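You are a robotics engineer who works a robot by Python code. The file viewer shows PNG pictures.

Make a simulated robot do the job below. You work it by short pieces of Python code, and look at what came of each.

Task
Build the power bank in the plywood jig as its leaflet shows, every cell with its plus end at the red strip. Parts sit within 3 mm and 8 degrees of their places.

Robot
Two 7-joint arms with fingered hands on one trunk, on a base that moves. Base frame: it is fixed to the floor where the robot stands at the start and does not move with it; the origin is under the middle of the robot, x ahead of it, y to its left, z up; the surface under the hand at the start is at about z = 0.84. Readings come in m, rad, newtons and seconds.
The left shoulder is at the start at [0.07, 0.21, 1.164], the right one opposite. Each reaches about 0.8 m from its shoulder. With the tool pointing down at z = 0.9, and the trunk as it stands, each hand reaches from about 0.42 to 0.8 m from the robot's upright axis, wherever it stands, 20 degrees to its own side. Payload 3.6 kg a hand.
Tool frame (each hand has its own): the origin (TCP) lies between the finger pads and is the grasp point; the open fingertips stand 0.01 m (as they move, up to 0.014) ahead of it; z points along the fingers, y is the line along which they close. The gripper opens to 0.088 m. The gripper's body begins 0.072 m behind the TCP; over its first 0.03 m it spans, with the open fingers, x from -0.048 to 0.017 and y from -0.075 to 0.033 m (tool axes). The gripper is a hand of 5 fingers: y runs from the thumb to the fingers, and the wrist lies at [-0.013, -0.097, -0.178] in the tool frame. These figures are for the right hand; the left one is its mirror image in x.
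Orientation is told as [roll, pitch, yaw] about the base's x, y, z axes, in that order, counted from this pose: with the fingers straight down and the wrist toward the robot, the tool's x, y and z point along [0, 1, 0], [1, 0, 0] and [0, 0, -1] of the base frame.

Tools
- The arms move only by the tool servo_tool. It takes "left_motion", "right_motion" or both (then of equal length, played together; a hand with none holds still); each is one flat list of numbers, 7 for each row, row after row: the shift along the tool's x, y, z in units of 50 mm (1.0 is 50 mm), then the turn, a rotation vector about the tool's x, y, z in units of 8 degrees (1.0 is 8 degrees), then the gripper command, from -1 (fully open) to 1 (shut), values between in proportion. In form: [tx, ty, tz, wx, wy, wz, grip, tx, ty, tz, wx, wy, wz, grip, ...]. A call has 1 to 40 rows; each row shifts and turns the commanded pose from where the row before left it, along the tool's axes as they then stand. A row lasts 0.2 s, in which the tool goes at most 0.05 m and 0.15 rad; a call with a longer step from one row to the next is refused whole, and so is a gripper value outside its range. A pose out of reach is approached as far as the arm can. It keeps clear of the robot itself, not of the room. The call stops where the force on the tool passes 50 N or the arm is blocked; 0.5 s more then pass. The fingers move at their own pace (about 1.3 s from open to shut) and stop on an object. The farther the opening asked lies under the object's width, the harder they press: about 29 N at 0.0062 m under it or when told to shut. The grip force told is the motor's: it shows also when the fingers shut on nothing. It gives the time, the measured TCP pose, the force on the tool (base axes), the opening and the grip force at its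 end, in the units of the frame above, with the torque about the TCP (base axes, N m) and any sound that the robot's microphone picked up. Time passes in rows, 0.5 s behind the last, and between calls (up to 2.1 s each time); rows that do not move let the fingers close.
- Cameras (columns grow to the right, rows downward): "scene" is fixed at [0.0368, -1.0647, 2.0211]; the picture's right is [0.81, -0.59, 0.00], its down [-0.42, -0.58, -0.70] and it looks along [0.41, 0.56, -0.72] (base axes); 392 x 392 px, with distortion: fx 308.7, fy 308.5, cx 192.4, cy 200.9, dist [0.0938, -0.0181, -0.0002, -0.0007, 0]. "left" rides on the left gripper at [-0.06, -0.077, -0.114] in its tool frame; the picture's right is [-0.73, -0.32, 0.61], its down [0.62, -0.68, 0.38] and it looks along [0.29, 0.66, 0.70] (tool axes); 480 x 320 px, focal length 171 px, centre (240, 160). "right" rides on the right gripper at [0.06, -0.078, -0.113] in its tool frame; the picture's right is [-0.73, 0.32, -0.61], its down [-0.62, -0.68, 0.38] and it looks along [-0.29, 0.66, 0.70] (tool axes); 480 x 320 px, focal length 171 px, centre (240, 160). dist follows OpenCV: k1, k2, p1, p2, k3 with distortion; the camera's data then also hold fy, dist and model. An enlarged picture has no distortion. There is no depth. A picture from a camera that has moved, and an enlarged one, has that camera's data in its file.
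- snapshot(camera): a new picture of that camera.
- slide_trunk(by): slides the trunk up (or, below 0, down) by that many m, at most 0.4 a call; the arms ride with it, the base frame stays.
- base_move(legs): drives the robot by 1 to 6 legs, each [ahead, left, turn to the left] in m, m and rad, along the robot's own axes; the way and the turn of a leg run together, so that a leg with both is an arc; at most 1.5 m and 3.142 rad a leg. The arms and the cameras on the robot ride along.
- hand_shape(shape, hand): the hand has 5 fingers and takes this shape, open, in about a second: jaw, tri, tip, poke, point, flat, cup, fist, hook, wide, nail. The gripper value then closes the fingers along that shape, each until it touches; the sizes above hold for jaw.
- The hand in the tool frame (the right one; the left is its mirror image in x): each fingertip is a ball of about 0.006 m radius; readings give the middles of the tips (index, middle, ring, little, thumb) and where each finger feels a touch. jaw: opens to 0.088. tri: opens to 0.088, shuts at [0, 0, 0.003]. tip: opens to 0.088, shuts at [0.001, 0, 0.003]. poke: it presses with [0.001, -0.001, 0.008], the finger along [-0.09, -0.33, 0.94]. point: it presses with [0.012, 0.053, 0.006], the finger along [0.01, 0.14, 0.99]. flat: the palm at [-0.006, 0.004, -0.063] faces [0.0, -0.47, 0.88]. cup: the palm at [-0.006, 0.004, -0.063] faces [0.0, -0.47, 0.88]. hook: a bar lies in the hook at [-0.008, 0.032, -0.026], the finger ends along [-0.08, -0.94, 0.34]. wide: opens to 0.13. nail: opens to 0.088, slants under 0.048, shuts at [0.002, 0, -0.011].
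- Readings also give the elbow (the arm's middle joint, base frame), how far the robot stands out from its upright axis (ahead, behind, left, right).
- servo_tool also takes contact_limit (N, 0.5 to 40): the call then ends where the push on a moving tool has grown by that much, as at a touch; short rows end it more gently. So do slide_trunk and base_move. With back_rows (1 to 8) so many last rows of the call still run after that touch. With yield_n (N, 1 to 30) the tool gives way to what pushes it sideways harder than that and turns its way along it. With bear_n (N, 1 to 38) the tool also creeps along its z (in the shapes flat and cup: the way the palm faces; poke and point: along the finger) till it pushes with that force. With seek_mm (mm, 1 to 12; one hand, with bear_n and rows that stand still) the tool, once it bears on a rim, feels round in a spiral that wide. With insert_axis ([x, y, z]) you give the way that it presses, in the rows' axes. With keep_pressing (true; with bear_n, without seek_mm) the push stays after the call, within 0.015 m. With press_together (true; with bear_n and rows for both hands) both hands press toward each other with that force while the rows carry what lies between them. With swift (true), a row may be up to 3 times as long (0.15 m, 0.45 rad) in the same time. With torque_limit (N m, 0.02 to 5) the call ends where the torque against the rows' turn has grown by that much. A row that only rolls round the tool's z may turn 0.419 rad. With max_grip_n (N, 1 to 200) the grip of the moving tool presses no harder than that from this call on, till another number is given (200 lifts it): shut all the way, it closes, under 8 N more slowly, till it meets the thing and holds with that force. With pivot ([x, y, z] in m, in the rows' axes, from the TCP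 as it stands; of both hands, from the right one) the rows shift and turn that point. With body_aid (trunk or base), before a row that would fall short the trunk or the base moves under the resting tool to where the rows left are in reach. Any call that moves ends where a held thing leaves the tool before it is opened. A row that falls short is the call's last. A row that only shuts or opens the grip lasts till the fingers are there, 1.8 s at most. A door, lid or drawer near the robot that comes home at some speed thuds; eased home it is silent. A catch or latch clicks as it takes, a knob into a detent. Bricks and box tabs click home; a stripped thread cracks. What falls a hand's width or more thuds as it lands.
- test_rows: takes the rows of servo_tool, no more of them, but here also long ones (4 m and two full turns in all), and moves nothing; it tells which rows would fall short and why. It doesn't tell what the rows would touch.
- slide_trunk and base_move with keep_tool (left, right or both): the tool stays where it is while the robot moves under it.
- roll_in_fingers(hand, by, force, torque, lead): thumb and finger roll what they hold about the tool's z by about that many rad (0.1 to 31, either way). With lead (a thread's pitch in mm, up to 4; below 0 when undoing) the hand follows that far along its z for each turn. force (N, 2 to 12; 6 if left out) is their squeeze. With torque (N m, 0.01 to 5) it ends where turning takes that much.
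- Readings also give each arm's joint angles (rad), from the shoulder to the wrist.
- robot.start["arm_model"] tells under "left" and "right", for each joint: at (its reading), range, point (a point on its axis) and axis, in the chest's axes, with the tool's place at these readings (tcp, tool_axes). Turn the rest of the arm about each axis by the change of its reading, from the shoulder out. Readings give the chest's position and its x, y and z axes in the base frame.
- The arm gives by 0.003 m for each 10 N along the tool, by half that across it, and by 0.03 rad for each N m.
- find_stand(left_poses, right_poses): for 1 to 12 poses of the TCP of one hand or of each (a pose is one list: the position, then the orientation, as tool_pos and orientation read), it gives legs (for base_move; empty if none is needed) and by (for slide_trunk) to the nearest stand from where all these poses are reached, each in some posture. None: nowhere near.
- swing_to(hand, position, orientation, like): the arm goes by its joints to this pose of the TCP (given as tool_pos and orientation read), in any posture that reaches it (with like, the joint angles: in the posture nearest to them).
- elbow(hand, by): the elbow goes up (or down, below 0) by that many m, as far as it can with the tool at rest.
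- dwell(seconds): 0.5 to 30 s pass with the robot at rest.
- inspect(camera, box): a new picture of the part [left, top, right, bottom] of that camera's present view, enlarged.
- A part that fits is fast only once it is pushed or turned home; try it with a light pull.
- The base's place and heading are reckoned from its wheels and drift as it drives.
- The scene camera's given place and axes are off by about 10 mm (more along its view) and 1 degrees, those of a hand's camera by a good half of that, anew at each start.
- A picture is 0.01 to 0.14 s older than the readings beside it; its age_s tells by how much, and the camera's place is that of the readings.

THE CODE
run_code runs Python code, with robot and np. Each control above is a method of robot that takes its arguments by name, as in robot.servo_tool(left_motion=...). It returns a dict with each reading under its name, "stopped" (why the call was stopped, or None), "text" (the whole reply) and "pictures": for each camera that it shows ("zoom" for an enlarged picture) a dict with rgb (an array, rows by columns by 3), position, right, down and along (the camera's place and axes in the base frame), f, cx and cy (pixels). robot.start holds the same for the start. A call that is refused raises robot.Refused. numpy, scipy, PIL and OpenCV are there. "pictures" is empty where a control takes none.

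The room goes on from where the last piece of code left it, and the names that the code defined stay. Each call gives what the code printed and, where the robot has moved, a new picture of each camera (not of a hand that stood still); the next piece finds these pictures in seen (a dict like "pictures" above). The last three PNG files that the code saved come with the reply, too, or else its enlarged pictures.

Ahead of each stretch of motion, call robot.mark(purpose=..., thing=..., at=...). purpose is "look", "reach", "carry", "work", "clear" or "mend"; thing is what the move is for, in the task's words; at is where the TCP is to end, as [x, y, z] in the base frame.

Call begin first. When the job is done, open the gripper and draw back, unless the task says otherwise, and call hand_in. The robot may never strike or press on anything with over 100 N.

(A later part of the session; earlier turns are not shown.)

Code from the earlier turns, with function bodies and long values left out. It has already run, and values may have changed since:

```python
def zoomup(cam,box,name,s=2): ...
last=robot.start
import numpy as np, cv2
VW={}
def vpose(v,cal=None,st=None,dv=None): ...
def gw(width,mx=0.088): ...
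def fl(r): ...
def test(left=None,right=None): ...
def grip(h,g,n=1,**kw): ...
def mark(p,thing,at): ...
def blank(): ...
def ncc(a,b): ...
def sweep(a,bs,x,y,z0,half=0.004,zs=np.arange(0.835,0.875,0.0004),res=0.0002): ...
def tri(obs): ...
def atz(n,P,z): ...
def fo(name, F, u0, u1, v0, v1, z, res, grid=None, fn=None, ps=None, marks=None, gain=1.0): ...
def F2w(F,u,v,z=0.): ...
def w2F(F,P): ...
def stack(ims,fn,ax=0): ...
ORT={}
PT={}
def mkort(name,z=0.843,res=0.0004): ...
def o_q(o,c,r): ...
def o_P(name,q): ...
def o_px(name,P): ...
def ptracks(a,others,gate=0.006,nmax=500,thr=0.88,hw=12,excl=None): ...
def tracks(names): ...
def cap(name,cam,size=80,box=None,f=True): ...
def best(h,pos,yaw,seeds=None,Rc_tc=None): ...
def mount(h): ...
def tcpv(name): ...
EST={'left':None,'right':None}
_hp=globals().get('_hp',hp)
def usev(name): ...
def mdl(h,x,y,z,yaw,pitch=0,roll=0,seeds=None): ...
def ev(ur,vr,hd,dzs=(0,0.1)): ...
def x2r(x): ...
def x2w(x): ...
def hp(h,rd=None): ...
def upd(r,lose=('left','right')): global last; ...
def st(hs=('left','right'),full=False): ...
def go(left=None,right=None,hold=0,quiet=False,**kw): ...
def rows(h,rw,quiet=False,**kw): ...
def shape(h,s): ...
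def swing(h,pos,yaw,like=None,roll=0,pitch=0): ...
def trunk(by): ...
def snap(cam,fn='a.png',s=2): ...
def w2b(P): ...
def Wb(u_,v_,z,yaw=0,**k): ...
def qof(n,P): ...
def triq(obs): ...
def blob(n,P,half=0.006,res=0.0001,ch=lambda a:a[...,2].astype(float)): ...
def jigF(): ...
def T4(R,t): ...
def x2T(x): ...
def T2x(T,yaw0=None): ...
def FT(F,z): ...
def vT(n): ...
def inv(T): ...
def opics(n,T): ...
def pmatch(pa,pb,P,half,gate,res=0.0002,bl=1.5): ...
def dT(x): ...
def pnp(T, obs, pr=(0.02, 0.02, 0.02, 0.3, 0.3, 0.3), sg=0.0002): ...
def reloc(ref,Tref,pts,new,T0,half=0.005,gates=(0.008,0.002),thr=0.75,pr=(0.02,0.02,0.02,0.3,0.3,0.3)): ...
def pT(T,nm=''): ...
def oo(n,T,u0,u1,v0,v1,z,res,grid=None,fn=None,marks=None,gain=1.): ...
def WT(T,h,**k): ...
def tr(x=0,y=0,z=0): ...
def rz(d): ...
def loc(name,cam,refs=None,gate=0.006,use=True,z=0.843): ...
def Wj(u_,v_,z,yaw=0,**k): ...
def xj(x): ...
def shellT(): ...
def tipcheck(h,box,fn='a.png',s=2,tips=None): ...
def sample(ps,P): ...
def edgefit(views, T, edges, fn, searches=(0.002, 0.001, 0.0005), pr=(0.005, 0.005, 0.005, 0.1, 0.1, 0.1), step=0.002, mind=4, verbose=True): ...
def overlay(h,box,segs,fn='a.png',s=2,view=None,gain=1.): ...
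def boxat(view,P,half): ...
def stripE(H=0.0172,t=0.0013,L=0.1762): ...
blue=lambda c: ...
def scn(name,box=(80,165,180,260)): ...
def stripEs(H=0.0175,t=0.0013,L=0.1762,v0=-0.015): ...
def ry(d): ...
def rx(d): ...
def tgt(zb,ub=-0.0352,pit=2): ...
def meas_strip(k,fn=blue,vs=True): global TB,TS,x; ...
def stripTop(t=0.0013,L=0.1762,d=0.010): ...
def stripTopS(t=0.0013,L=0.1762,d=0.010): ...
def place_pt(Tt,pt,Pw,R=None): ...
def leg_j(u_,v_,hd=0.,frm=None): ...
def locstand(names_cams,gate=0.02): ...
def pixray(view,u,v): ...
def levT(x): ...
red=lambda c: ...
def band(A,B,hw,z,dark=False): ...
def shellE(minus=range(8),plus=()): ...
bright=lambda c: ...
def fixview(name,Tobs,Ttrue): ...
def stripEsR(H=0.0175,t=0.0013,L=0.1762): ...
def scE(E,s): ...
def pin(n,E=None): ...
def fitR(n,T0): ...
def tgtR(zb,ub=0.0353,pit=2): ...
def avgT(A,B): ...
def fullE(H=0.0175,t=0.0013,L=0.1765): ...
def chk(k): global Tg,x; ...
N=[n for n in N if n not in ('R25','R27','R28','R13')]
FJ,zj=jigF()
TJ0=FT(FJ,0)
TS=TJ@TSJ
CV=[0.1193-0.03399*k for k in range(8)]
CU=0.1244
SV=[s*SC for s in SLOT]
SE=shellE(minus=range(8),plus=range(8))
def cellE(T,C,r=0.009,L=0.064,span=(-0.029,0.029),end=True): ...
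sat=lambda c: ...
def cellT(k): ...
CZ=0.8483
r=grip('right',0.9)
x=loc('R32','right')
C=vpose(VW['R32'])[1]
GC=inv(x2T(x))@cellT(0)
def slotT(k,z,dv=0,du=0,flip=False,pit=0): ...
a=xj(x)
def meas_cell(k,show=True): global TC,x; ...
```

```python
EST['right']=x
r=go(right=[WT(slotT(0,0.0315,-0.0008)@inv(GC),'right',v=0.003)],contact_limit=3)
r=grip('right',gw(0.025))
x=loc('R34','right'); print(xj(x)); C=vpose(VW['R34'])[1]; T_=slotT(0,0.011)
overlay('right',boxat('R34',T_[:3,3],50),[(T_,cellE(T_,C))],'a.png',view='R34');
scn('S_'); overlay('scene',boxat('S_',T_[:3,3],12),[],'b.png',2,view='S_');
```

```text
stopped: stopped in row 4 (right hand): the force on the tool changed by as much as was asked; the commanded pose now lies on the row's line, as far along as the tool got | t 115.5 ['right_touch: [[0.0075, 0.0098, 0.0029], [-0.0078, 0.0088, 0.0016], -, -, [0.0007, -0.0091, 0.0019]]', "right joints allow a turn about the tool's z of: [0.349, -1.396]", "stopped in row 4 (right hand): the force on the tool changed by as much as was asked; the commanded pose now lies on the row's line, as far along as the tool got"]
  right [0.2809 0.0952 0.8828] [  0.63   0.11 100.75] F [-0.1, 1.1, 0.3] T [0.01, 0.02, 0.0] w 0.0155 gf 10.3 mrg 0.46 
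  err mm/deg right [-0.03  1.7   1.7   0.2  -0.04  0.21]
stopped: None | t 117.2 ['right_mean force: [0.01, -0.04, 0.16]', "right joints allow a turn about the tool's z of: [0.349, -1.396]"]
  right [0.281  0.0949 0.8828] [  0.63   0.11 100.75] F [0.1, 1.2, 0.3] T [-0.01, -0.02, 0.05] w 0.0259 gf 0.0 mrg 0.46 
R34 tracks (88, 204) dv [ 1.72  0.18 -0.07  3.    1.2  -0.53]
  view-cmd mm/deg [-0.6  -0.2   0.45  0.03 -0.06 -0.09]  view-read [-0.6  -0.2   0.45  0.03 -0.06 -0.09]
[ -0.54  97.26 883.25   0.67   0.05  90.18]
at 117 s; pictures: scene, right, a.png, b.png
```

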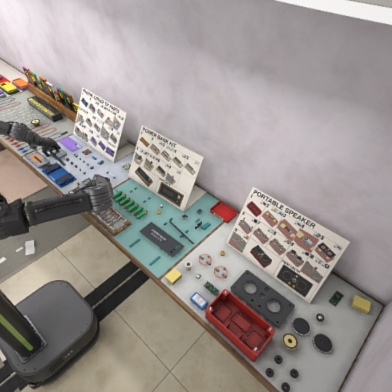

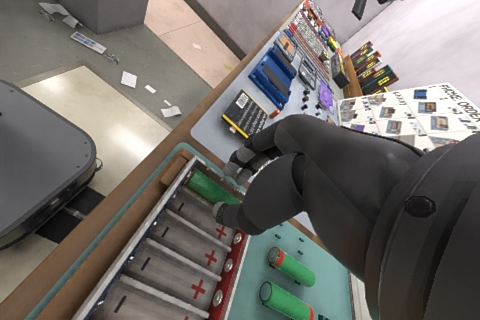

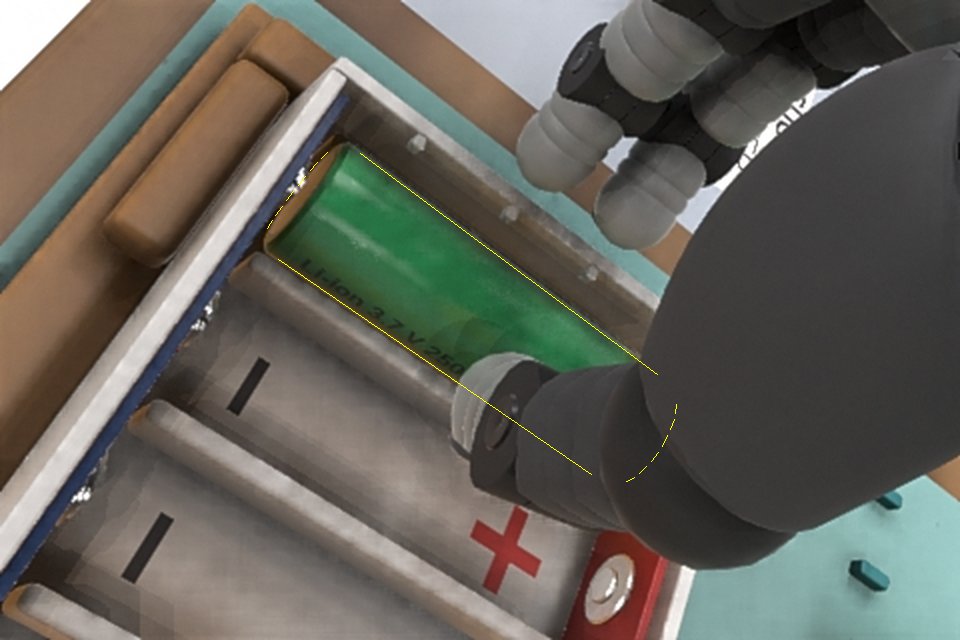

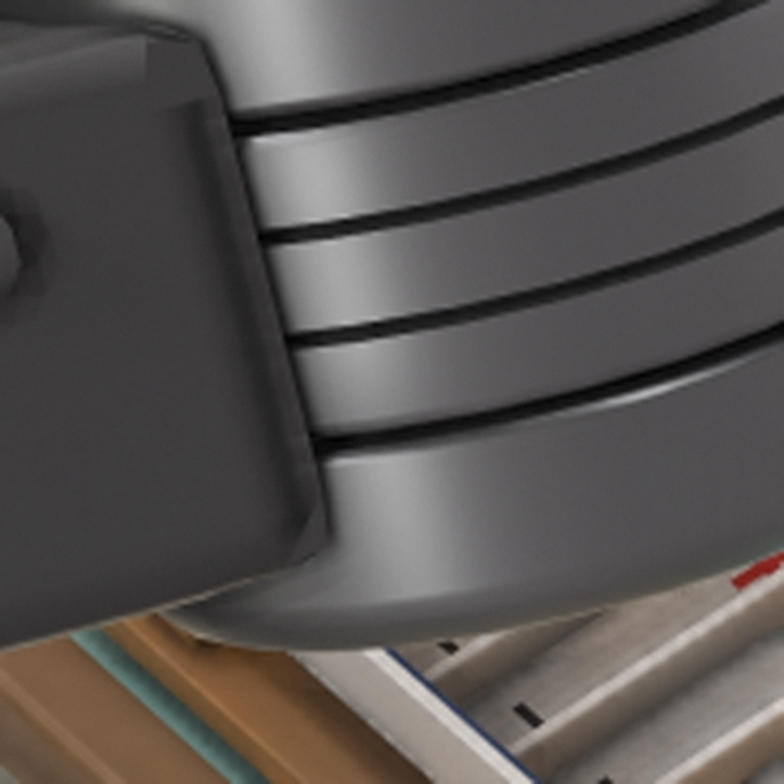

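```python
def press_cell(k,lim=7):
    ft=np.array(last['right_fingertips'])[:2].mean(0); Tt=x2T(hp('right')); f0=(inv(TS)@Tt@np.r_[ft,1])[:3]
    mark('work','cell',slotT(k,0.028)[:3,3]); zt=max(f0[2],0.0315)
    go(right=[WT(place_pt(Tt,ft,TS@[0,f0[1]*0.8+SV[k]*0.2,zt,1]),'right',v=0.012,b=0.003),WT(place_pt(Tt,ft,TS@[0,SV[k],0.031,1]),'right',v=0.012)],quiet=True)
    r=go(right=[WT(place_pt(Tt,ft,TS@[0,SV[k],0.022,1]),'right',v=0.0025)],contact_limit=lim,quiet=True)
    print('press',k,'snap' if 'snap' in r['text'] else 'NO SNAP',r['stopped'] and 'force',r['right_ft_force'],r.get('right_touch'),'tips in shell',(inv(TS)@x2T(_hp('right'))@np.r_[ft,1])[:3]); return r
EST['right']=x; r=press_cell(0); blank()
```

```text
press 0 NO SNAP force [-0.2, 0.1, 0.4] None tips in shell [0.0011 0.0984 0.0327]
at 120 s; pictures: scene, right, z.png
```

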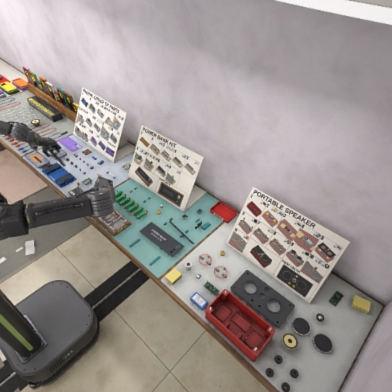

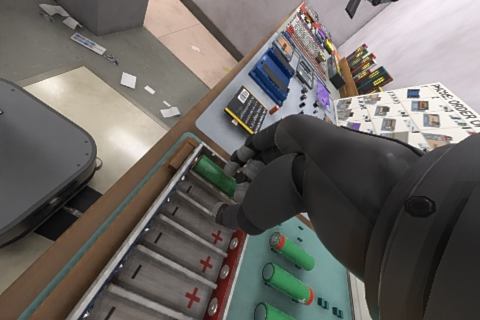

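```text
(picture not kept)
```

```python
print(r['text']); x=loc('R35','right'); print(xj(x), (inv(TS)@x2T(x)@np.r_[np.array(last['right_fingertips'])[:2].mean(0),1])[:3])
z=zoomup('scene',[30,130,160,260],'a.png',2); z=zoomup('right',[170,130,290,240],'b.png',2)
```

```text
time_s: 120.0
left_tool_pos: [0.2348, 0.3742, 1.0227]
left_orientation: [-0.01, -0.022, 0.221]
left_ft_force: [-0.9, -0.2, -0.4]
left_wrist_torque: [0.0, 0.01, -0.01]
left_width: 0.0086
left_finger_force: 5.4
left_shape: nail
left_fingertips: [[-0.0032, 0.0089, -0.0099], [0.0062, -0.0024, -0.0483], [0.0214, -0.0047, -0.0541], [0.0309, -0.0052, -0.0576], [-0.0017, -0.0125, -0.0123]]
left_touch: [[0.0012, 0.005, -0.0057], -, -, -, [0.0024, -0.0096, -0.0058]]
left_joint angles: [1.922, 1.285, -2.101, 2.262, 0.89, -1.025, 1.208]
left_elbow: [-0.101, 0.5394, 1.259]
right_tool_pos: [0.2994, 0.0872, 0.883]
right_orientation: [0.008, -0.015, 1.79]
right_ft_force: [-0.2, 0.1, 0.4]
right_wrist_torque: [0.02, -0.02, 0.02]
right_width: 0.0233
right_finger_force: 0.1
right_shape: tri
right_fingertips: [[0.0076, 0.0192, 0.003], [-0.0077, -0.0021, -0.0059], [-0.0207, -0.0061, -0.0471], [-0.0304, -0.0072, -0.0526], [-0.0012, -0.0186, 0.0025]]
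right_joint angles: [1.515, 0.515, -2.068, 1.6, 2.086, -0.518, -0.894]
right_elbow: [0.2427, -0.2436, 1.2072]
right joints allow a turn about the tool's z of: [0.175, -1.396]
trunk travel left (down, up): [-0.773, 0.167]
robot x, y, heading: [-0.1678, 0.0136, 0.216]
stands out: [0.543, 0.267, 0.567, 0.416]
chest position: [-0.1652, 0.0124, 1.2376]
chest axes: [[0.977, 0.213, -0.0031], [-0.213, 0.9771, 0.0009], [0.0033, -0.0002, 1.0]]
stopped in row 4 (right hand): the force on the tool changed by as much as was asked; the commanded pose now lies on the row's line, as far along as the tool got
R35 tracks (107, 330) dv [ 1.03 -0.54  1.05  4.08  2.26 -2.07]
  view-cmd mm/deg [-0.11 -0.17 -0.42  0.06 -0.16 -0.05]  view-read [-0.11 -0.17 -0.42  0.06 -0.16 -0.05]
[  1.91  80.3  882.58   0.52  -1.02  90.28] [0.0019 0.0887 0.0365]
at 120 s; pictures: a.png, b.png
```

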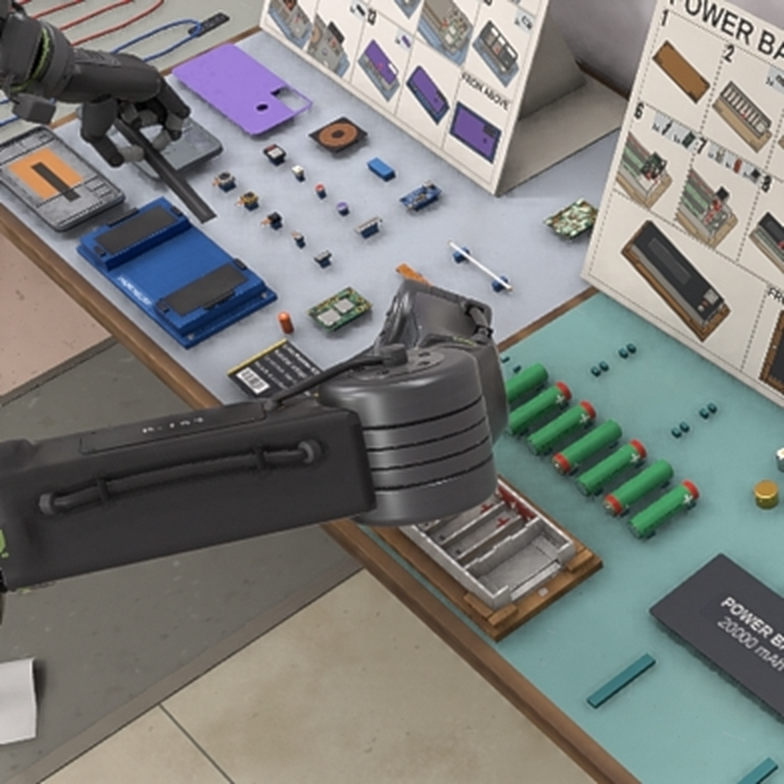

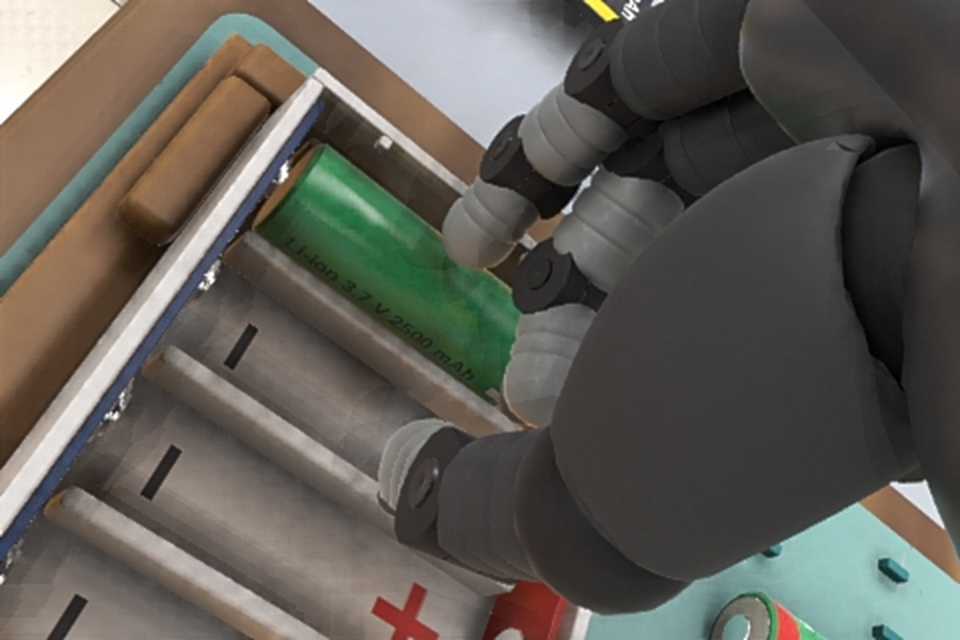

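```python
mark('mend','cell',slotT(0,0.032)[:3,3])
r=grip('right',gw(0.028)); print(r['right_fingertips'])
```

```text
stopped: None | t 120.7 ['right_mean force: [0.08, 0.03, 0.19]', "right joints allow a turn about the tool's z of: [0.175, -1.396]"]
  right [0.2845 0.0816 0.8832] [  0.57  -0.63 100.98] F [0.1, -0.3, 1.0] T [0.04, 0.01, 0.01] w 0.0293 gf 0.1 mrg 0.50 
[[0.0066, 0.0199, 0.0025], [-0.0076, 0.0196, 0.0035], [-0.0207, -0.0061, -0.0471], [-0.0304, -0.0072, -0.0526], [0.0, -0.0212, 0.002]]
at 121 s; pictures: scene, right
```

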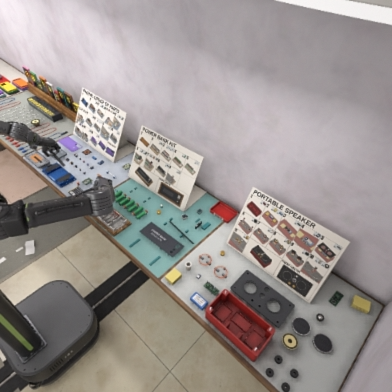

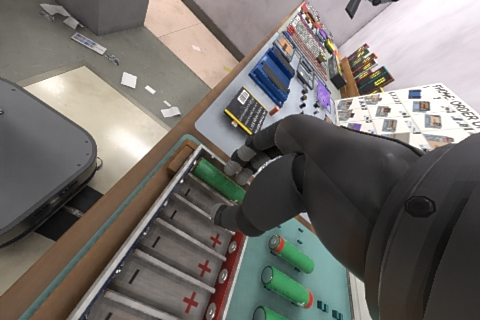

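```python
KV=[36]
def nk():
    KV[0]+=1; return KV[0]
def drop_old(keep=('R11','R14','R21','R22','R24','R26','R29','R30','R31','R33','R7','R12','R10')):
    global N
    tmp=[n for n in N if n[0]=='R' and int(n[1:])>7 and n not in keep]
    for n in tmp[:-3]:
        N.remove(n); PT.pop(n,None); ORT.pop(n,None)
def to_cell(k,from_flip=False):
    global x
    a=xj(hp('right')); mark('reach','cell',F2w(FJ,CU,CV[k],0.852))
    wp=[Wj(a[0]/1e3+0.003,a[1]/1e3,0.897,a[5],pitch=a[4],g=gw(0.021),v=0.02,b=0.012)]
    if from_flip: wp+=[Wj(0.06,(CV[k]+a[1]/1e3)/2,0.905,0,pitch=5,b=0.1,w=0.148)]
    wp+=[Wj(CU,CV[k]+0.001,0.897,90,b=0.02,w=0.148),Wj(CU,CV[k]+0.001,0.871,90,v=0.012)]
    go(right=wp,hold=1,quiet=True); drop_old()
    n='R%d'%nk(); x=loc(n,'right'); print(xj(x)); return n
def take_cell(k):
    global x,GC
    EST['right']=x
    r=go(right=[Wj(CU,CV[k]+0.001,0.853,90,v=0.007)],contact_limit=4,quiet=True); print(r['stopped'],r.get('right_touch'))
    r=rows('right',[[0,-0.001/0.05,0,0,0,0,0.9],[0,0,0,0,0,0,0.9]],quiet=True); print(r['right_width'],r['right_finger_force'],r.get('right_touch'))
    n='R%d'%nk(); x=loc(n,'right'); print(xj(x)); GC=inv(x2T(x))@cellT(k); return n
def viewcells(n,ks,fn='a.png',h=55):
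    C=vpose(VW[n])[1]; overlay('right',boxat(n,cellT(ks[0])[:3,3],h),[(cellT(k),cellE(cellT(k),C)) for k in ks],fn,view=n)
n=to_cell(1); viewcells(n,[1,2])
```

```text
R37 tracks (116, 406) dv [ 1.43  0.16  0.42  1.02  1.8  -0.73]
  view-cmd mm/deg [ 0.89  0.48 -0.01 -0.2  -0.17 -0.05]  view-read [-0.12 -0.85 -0.01  0.08 -0.11 -0.1 ]
[125.36  86.62 870.99  -0.2   -0.17  89.95]
at 123 s; pictures: scene, right, a.png
```

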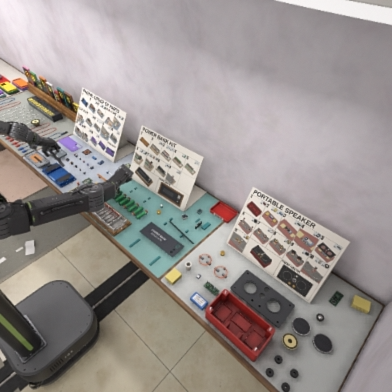

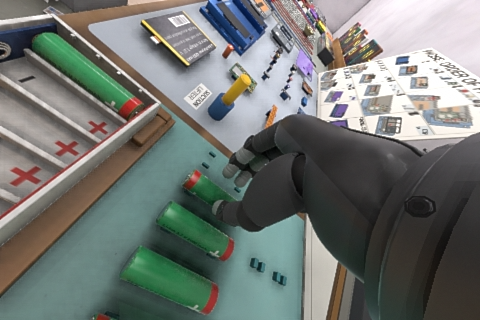

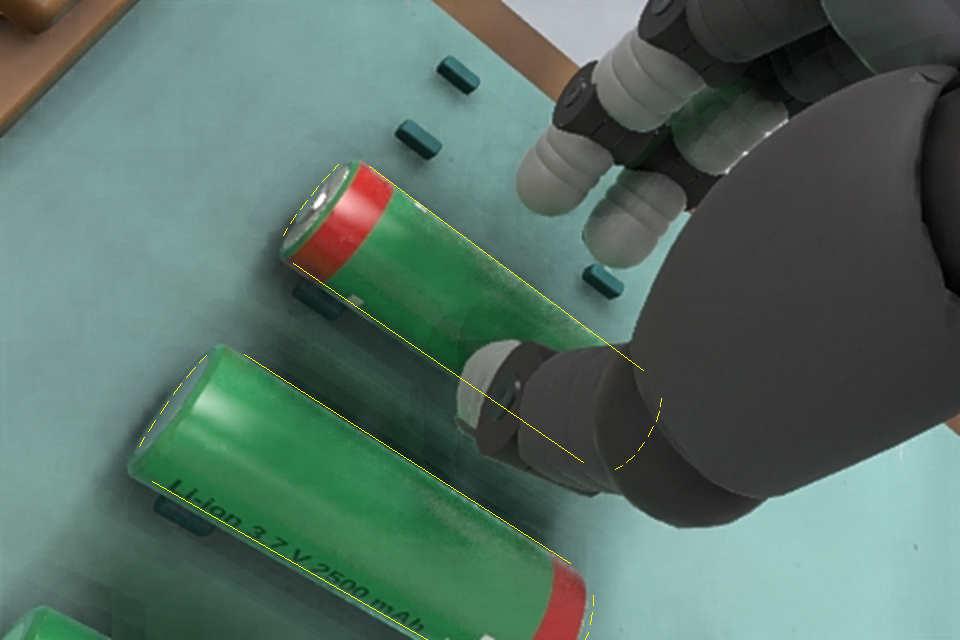

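```python
def slotT(k,z,dv=0,du=0,flip=False,pit=18): 
    T=TS@tr(du,SV[k]+dv,z)
    return T@rz(180)@rx(-pit) if flip else T
def carry_cell(k,flip=False,zh=0.036,dv=0):
    a=xj(hp('right')); mark('carry','cell',slotT(k,0.027)[:3,3]); y0=-80 if flip else 100
    wp=[Wj(a[0]/1e3,a[1]/1e3,0.897,90,v=0.02,b=0.02)]
    if flip: wp+=[Wj(0.06,(CV[k]+SV[k])/2,0.905,0,pitch=6,b=0.1,w=0.148)]
    wp+=[WT(slotT(k,0.048,dv,flip=flip)@inv(GC),'right',b=0.008,v=0.03,yaw0=y0,w=0.148),WT(slotT(k,zh,dv,flip=flip)@inv(GC),'right',v=0.008,yaw0=y0)]
    if flip:
        rt=test(right=wp)
        if 'every row' not in rt['text']: return False
    go(right=wp,hold=1); return True
def meas_cell(show=True):
    global x,TC
    drop_old(); n='R%d'%nk(); x=loc(n,'right'); C=vpose(VW[n])[1]; T0=x2T(x)@GC
    E=[e for e in cellE(T0,C)]
    sg=np.sign((inv(T0)@np.r_[C,1])[0]); E=cellE(T0,C,r=0.0087,span=(0.008*sg,0.029*sg),end=False)+[e for e in E[2:] if e[0][0]*sg>0]
    TC=edgefit(n,T0,E,sat,searches=(0.002,0.001,0.0006),pr=(0.0003,0.0001,0.0001,0.001,0.02,0.05),step=0.001,verbose=False)
    pT(inv(TS)@T0,'cell by grip'); pT(inv(T0)@TC,'edges-grip')
    if show: overlay('right',boxat(n,TC[:3,3],50),[(T0,cellE(T0,C))],'a.png',view=n)
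    return n
n=take_cell(1)
if last['right_width']>0.012 and carry_cell(1,True): n=meas_cell()
```

```text
None None
0.0121 9.9 [[0.0085, 0.0091, 0.0036], [-0.0067, 0.0089, 0.0042], None, None, [-0.0007, -0.0087, 0.0041]]
R38 tracks (111, 425) dv [-0.55  0.51 -0.08  1.41  1.17  0.05]
  view-cmd mm/deg [-0.11  0.29  0.72  0.15 -0.04 -0.04]  view-read [-0.11  0.29  0.72  0.15 -0.04 -0.04]
[123.58  85.61 853.52   0.21   0.24  90.01]
rows 26 every row is in reach
right fingertips at the last pose, as now bent (base frame): [[0.309, 0.072, 0.881], [0.295, 0.068, 0.882], [0.281, 0.066, 0.937], [0.272, 0.064, 0.943], [0.297, 0.093, 0.89]]
stopped: None | t 131.1 ['right_touch: [[0.0081, 0.008, 0.004], [-0.0081, 0.008, 0.0036], -, -, [-0.0003, -0.0102, 0.0045]]', "right joints allow a turn about the tool's z of: [0.175, -6.283]"]
  right [0.2854 0.0728 0.8888] [ -0.29  18.28 -79.96] F [0.0, -0.2, -0.1] T [0.04, -0.02, -0.03] w 0.0121 gf 9.8 mrg 0.04 
  err mm/deg right [-0.76  1.56  0.27 -0.12  0.04 -0.32]
R39 tracks (56, 211) dv [ 1.61  0.15  0.22  0.37 -0.54 -0.14]
  view-cmd mm/deg [-1.12  0.58 -0.34 -0.14 -0.   -0.27]  view-read [-0.37 -0.98 -0.6  -0.02 -0.04  0.05]
cell by grip [-1.  75.6 35.7] rpy [-18.    -0.13 179.77]
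edges-grip [ 0.2 -0.8  0. ] rpy [0.02 1.37 1.34]
at 131 s; pictures: scene, right, a.png
```

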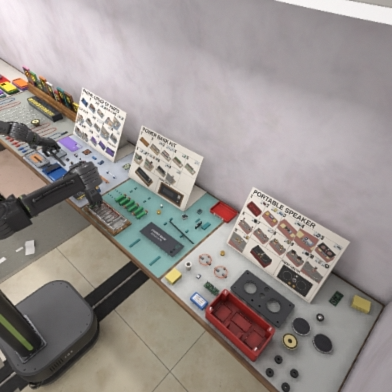

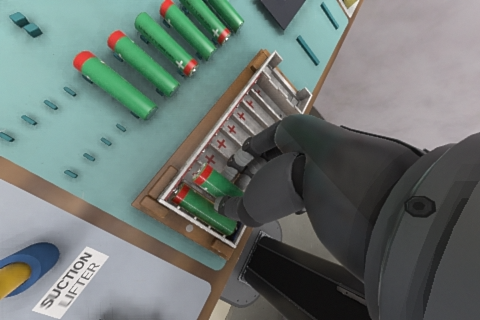

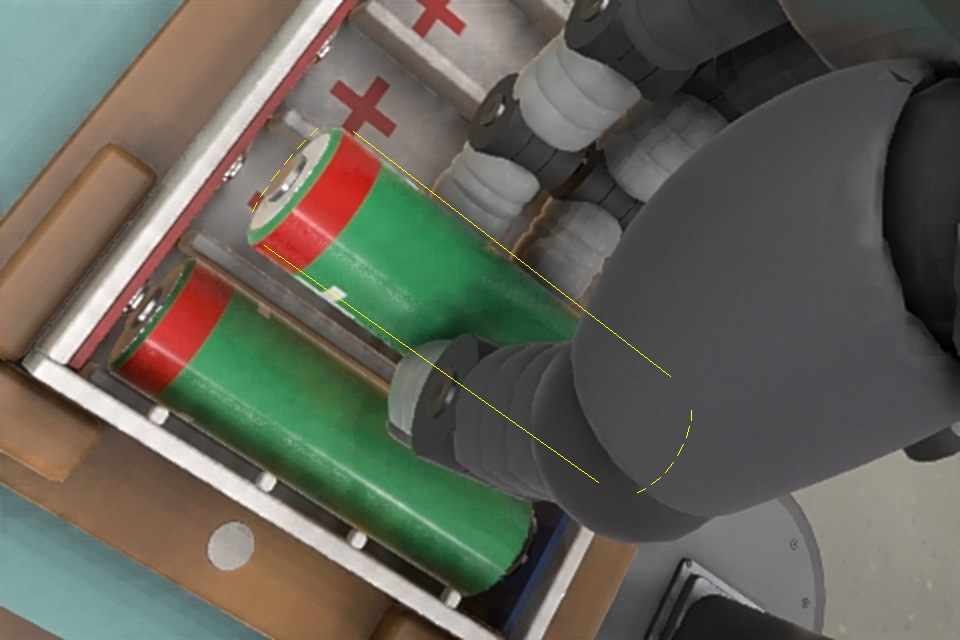

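```python
import inspect as _i
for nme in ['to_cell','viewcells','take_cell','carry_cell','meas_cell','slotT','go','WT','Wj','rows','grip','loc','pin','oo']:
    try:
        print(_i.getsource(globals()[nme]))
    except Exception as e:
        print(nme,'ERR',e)
st()
```

```text
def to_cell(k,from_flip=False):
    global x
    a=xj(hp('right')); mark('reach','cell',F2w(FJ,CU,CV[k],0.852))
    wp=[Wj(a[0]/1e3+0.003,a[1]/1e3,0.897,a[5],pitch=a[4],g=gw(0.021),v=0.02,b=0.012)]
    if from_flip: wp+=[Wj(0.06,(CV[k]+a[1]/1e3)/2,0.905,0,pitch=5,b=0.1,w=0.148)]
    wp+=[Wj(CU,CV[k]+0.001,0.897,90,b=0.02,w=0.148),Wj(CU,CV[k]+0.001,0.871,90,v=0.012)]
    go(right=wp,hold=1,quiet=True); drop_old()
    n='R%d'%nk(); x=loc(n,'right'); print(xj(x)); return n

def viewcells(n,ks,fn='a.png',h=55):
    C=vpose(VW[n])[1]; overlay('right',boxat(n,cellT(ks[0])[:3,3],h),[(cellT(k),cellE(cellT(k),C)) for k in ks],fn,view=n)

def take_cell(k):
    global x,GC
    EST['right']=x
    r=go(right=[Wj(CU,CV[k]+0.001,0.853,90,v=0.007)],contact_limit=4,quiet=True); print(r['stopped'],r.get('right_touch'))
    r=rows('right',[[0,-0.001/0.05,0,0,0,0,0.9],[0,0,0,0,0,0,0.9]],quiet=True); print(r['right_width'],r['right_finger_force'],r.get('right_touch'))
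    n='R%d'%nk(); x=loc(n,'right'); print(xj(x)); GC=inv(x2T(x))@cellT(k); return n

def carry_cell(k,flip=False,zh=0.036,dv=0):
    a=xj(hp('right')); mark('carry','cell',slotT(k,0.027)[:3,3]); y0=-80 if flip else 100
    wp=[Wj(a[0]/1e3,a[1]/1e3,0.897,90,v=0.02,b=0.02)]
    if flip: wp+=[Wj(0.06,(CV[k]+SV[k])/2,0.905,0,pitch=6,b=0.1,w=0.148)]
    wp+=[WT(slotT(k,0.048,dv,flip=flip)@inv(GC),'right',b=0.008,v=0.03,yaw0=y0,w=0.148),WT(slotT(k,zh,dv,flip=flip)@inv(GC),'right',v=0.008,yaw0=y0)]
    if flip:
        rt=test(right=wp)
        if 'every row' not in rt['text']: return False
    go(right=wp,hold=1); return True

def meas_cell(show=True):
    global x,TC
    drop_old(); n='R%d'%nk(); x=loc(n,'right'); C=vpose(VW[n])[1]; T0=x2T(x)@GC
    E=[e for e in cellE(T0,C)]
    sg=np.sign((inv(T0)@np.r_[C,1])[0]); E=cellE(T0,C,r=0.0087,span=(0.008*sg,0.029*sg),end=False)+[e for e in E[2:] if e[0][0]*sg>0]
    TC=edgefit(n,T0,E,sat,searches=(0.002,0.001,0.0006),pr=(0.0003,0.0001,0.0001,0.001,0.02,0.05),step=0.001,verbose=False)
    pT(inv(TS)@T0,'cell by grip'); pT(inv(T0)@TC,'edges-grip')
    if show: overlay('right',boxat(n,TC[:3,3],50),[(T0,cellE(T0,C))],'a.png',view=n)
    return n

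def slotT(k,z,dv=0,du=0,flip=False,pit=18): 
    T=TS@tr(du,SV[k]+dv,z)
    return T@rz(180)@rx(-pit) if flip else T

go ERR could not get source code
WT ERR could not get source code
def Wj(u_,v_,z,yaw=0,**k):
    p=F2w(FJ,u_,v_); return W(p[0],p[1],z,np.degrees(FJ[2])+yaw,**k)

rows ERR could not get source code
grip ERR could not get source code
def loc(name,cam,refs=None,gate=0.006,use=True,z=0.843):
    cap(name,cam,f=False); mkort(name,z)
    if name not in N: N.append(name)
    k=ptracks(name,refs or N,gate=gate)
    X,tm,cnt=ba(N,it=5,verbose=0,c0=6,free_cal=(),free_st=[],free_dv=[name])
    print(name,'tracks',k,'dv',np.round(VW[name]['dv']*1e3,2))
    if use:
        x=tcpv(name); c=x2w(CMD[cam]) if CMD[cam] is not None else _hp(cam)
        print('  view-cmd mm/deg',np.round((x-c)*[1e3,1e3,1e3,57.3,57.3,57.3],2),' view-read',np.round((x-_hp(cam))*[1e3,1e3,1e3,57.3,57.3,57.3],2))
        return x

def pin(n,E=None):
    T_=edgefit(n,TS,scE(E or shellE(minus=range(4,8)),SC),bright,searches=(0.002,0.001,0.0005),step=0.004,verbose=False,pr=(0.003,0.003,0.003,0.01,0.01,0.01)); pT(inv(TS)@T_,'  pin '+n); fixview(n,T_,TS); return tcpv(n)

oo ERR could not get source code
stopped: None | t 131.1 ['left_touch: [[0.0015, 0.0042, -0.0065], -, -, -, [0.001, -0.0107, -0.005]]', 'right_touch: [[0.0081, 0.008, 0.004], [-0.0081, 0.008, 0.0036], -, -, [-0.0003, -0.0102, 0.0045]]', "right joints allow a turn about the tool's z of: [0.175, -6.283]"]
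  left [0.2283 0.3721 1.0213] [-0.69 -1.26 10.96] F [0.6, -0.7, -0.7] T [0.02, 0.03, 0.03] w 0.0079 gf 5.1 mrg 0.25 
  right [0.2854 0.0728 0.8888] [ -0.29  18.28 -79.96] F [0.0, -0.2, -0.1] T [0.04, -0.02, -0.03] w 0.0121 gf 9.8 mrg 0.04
at 131 s; pictures: none, as the robot has not moved
```

```python
EST['right']=x
mark('carry','cell',slotT(1,0.0245)[:3,3])
r=go(right=[WT(slotT(1,0.0245,flip=True)@inv(GC),'right',v=0.003,yaw0=-80)],contact_limit=3)
print(r['stopped'])
mark('clear','cell',hp('right')[:3])
r=grip('right',gw(0.021))
snap('right','a.png',2)
```

```text
stopped: None | t 132.8 ['right_touch: [[0.0076, 0.0073, 0.0039], [-0.0081, 0.0078, 0.0047], -, -, [-0.0006, -0.01, 0.0043]]', "right joints allow a turn about the tool's z of: [0.698, -6.283]"]
  right [0.2876 0.0699 0.8773] [ -0.29  18.28 -79.85] F [-0.3, -0.2, -0.4] T [0.02, 0.01, -0.01] w 0.0121 gf 10.3 mrg 0.05 
  err mm/deg right [ 1.53 -1.3   0.27 -0.12  0.04 -0.2 ]
None
stopped: None | t 134.2 ['right_mean force: [-0.27, -0.06, -0.09]', "right joints allow a turn about the tool's z of: [0.698, -6.283]"]
  right [0.2878 0.0698 0.8774] [ -0.29  18.28 -79.85] F [0.7, 0.1, -0.5] T [0.02, -0.03, 0.02] w 0.0193 gf 0.2 mrg 0.05
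at 134 s; pictures: scene, right, a.png
```

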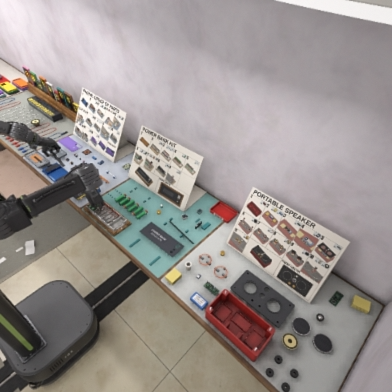

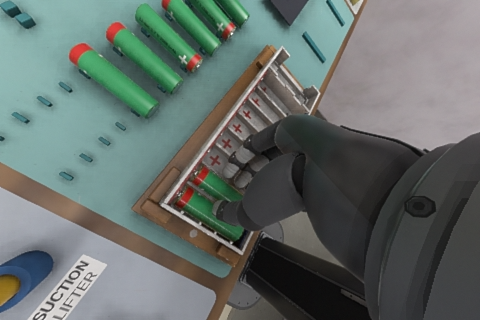

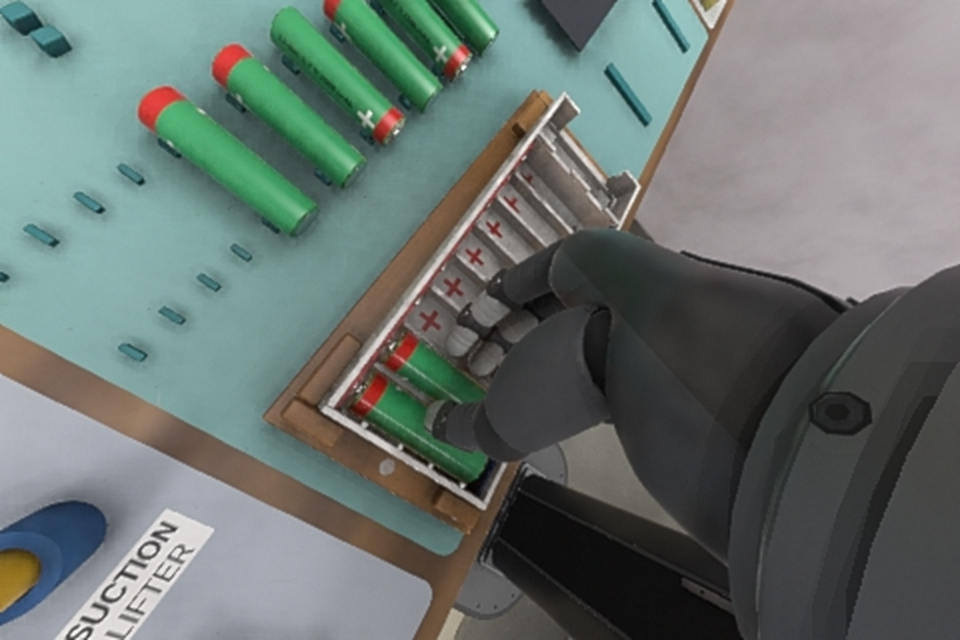

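```python
n=to_cell(2,from_flip=True); viewcells(n,[2,3]); st()
```

```text
R40 tracks (105, 443) dv [ 0.06  0.13 -0.24 -0.12  2.02 -0.26]
  view-cmd mm/deg [ 2.02  0.23 -0.46 -0.06 -0.35 -0.06]  view-read [-1.07 -0.46  0.54  0.05 -0.01 -0.05]
[126.42  52.18 870.54  -0.06  -0.35  89.94]
stopped: None | t 140.3 ['left_touch: [[0.0013, 0.0049, -0.0062], -, -, -, [0.0021, -0.0096, -0.0056]]', "right joints allow a turn about the tool's z of: [0.524, -0.175]"]
  left [0.2283 0.372  1.0213] [-0.69 -1.26 10.96] F [-0.4, -0.7, -0.3] T [-0.01, 0.02, -0.02] w 0.0079 gf 4.5 mrg 0.25 
  right [0.4145 0.0739 0.87  ] [ -0.11  -0.34 100.46] F [0.2, 0.0, -0.4] T [0.0, 0.01, 0.01] w 0.0192 gf 0.1 mrg 0.43
at 140 s; pictures: scene, right, a.png
```

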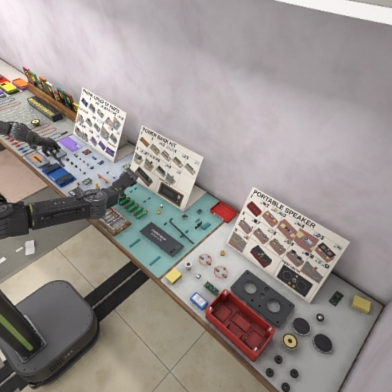

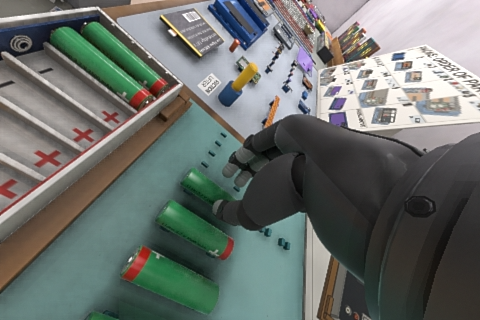

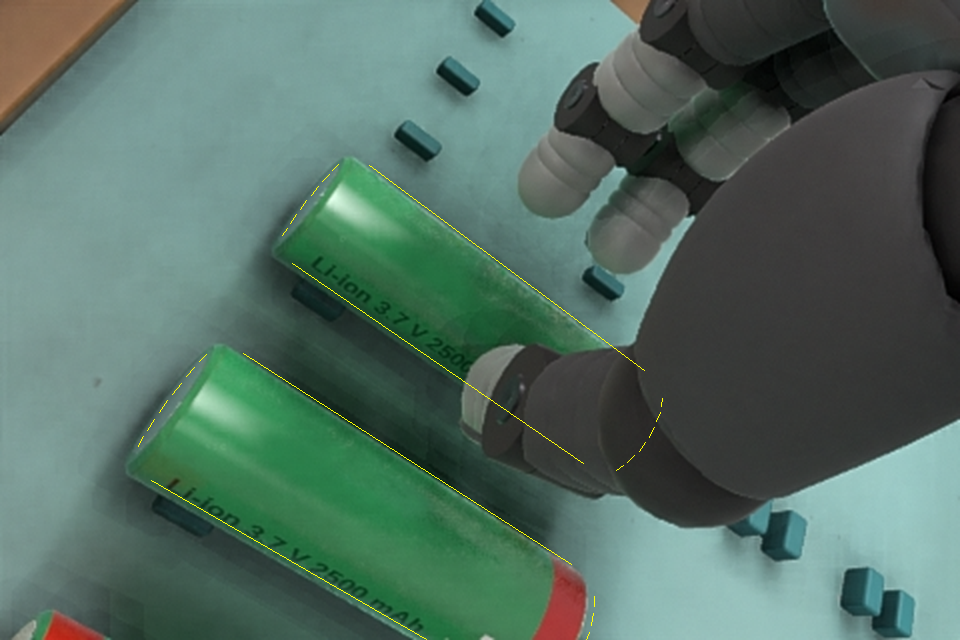

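```python
n=take_cell(2)
pT(GC,'GC')
if carry_cell(2): n=meas_cell()
```

```text
None None
0.0131 10.0 [[0.0079, 0.0093, 0.0036], [-0.0072, 0.009, 0.0041], None, None, [-0.0001, -0.0092, 0.0026]]
R41 tracks (89, 342) dv [ 1.4  -0.65 -0.38  0.27  0.73 -0.39]
  view-cmd mm/deg [ 0.97 -0.6   1.    0.01 -0.02 -0.1 ]  view-read [ 0.97 -0.6   1.    0.01 -0.02 -0.1 ]
[123.98  51.09 853.6    0.01   0.38  89.95]
GC [-0.4  0.3  5.3] rpy [-179.62    0.01  179.95]
stopped: None | t 145.9 ['right_touch: [[0.0076, 0.0086, 0.0041], [-0.0074, 0.0091, 0.0045], -, -, [0.0, -0.0091, 0.0033]]', "right joints allow a turn about the tool's z of: [0.175, -1.571]"]
  right [0.2897 0.0481 0.8913] [  0.11  -0.06 100.4 ] F [-0.3, 0.3, 0.0] T [-0.03, -0.01, 0.0] w 0.0131 gf 10.2 mrg 0.70 
  err mm/deg right [ 0.93 -2.45  2.33 -0.26 -0.44 -0.01]
R42 tracks (82, 183) dv [-0.26 -1.24  0.02  2.09  0.92  0.  ]
  view-cmd mm/deg [ 0.63 -1.54  2.08 -0.11 -0.57 -0.08]  view-read [-0.31  0.9  -0.26  0.15 -0.12 -0.06]
cell by grip [ 0.3 50.8 38.1] rpy [ 0.57 -0.11 -0.07]
edges-grip [ 0.1 -0.7 -0. ] rpy [-0.    0.39 -0.91]
at 146 s; pictures: scene, right, a.png
```

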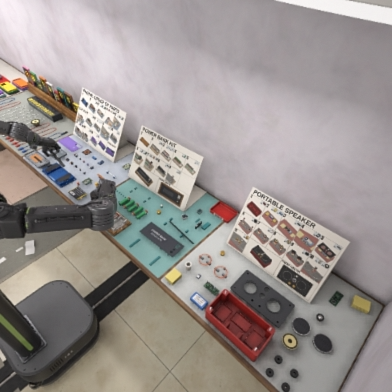

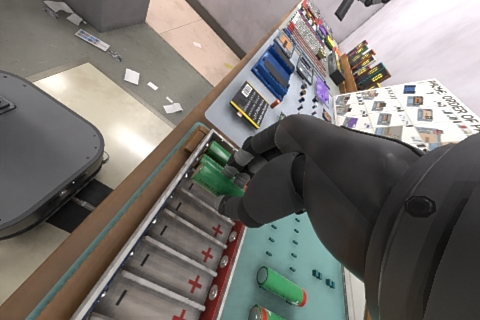

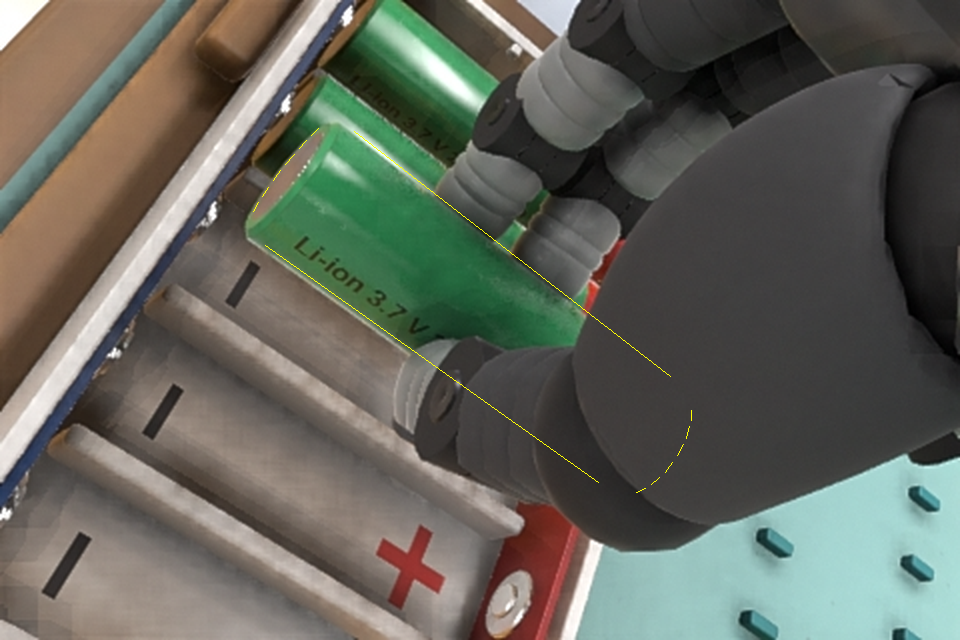

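```python
print(np.round(np.array(SV)*1e3,1))
def put_cell(k,z,flip=False,dv=0):
    EST['right']=x
    mark('carry','cell',slotT(k,z)[:3,3])
    r=go(right=[WT(slotT(k,z,dv,flip=flip)@inv(GC),'right',v=0.003,yaw0=-80 if flip else 100)],contact_limit=3)
    return r
r=put_cell(2,0.026)
snap('right','a.png',2)
```

```text
[ 97.3  74.8  52.4  30.    7.5 -14.9 -37.3 -59.8]
stopped: None | t 147.6 ['right_touch: [[0.0085, 0.0097, 0.004], [-0.0073, 0.0092, 0.0042], -, -, [0.0007, -0.0093, 0.0029]]', "right joints allow a turn about the tool's z of: [0.175, -1.571]"]
  right [0.2873 0.05   0.8765] [  0.4    0.74 100.4 ] F [0.4, -0.2, -1.3] T [-0.02, 0.02, 0.01] w 0.0131 gf 9.7 mrg 0.70 
  err mm/deg right [-1.35 -0.56 -2.47  0.03  0.36 -0.01]
at 148 s; pictures: scene, right, a.png
```

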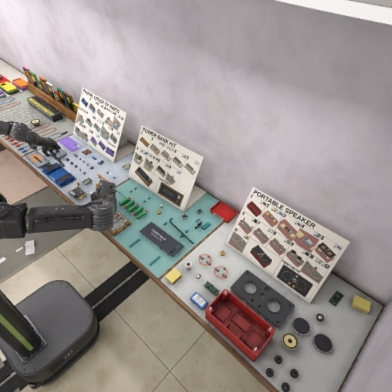

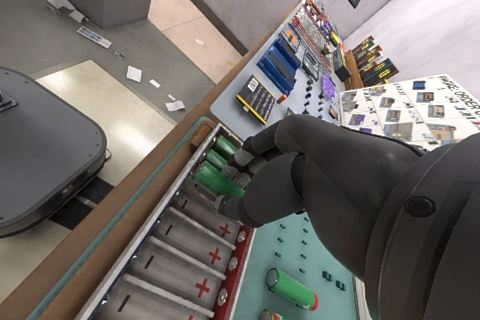

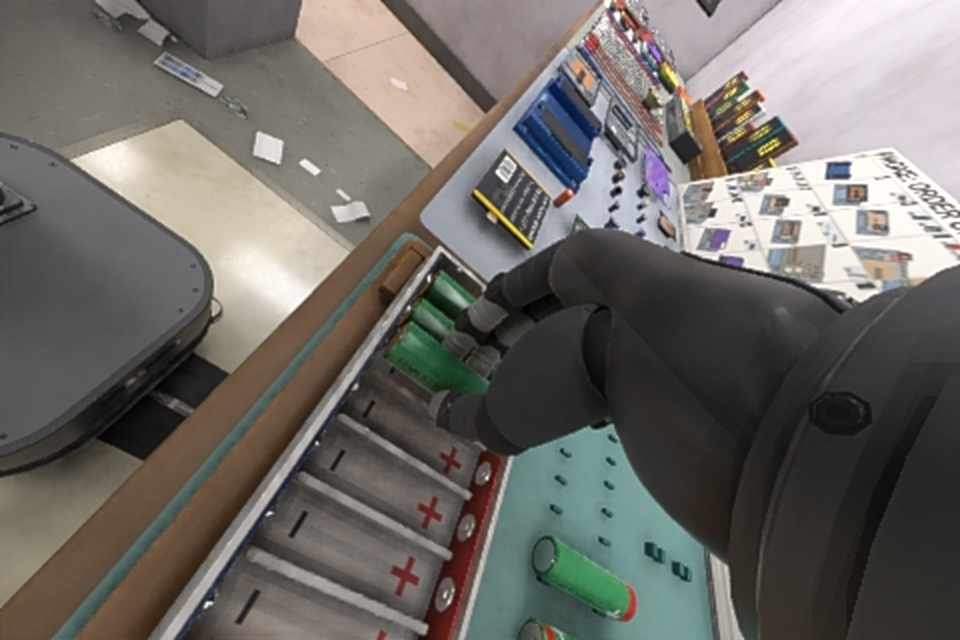

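```python
mark('clear','cell',hp('right')[:3]); r=grip('right',gw(0.021)); snap('right','b.png',2)
n=to_cell(3); viewcells(n,[3,4])
```

```text
stopped: None | t 148.7 ['right_mean force: [0.12, -0.38, -0.17]', 'right_touch: [-, [-0.0068, 0.0184, 0.0076], -, -, -]', "right joints allow a turn about the tool's z of: [0.175, -1.571]"]
  right [0.2873 0.0497 0.8764] [  0.46   0.74 100.23] F [0.0, -0.8, 1.2] T [0.0, 0.03, 0.0] w 0.0191 gf 0.0 mrg 0.70 
R43 tracks (93, 284) dv [ 1.63 -0.61  0.59  2.35  1.99 -1.05]
  view-cmd mm/deg [ 0.41  0.45 -1.22  0.22  0.35  0.35]  view-read [-0.9  -0.71 -0.02  0.11 -0.05 -0.05]
[124.88  18.7  869.78   0.22   0.35  90.35]
at 151 s; pictures: scene, right, b.png, a.png
```

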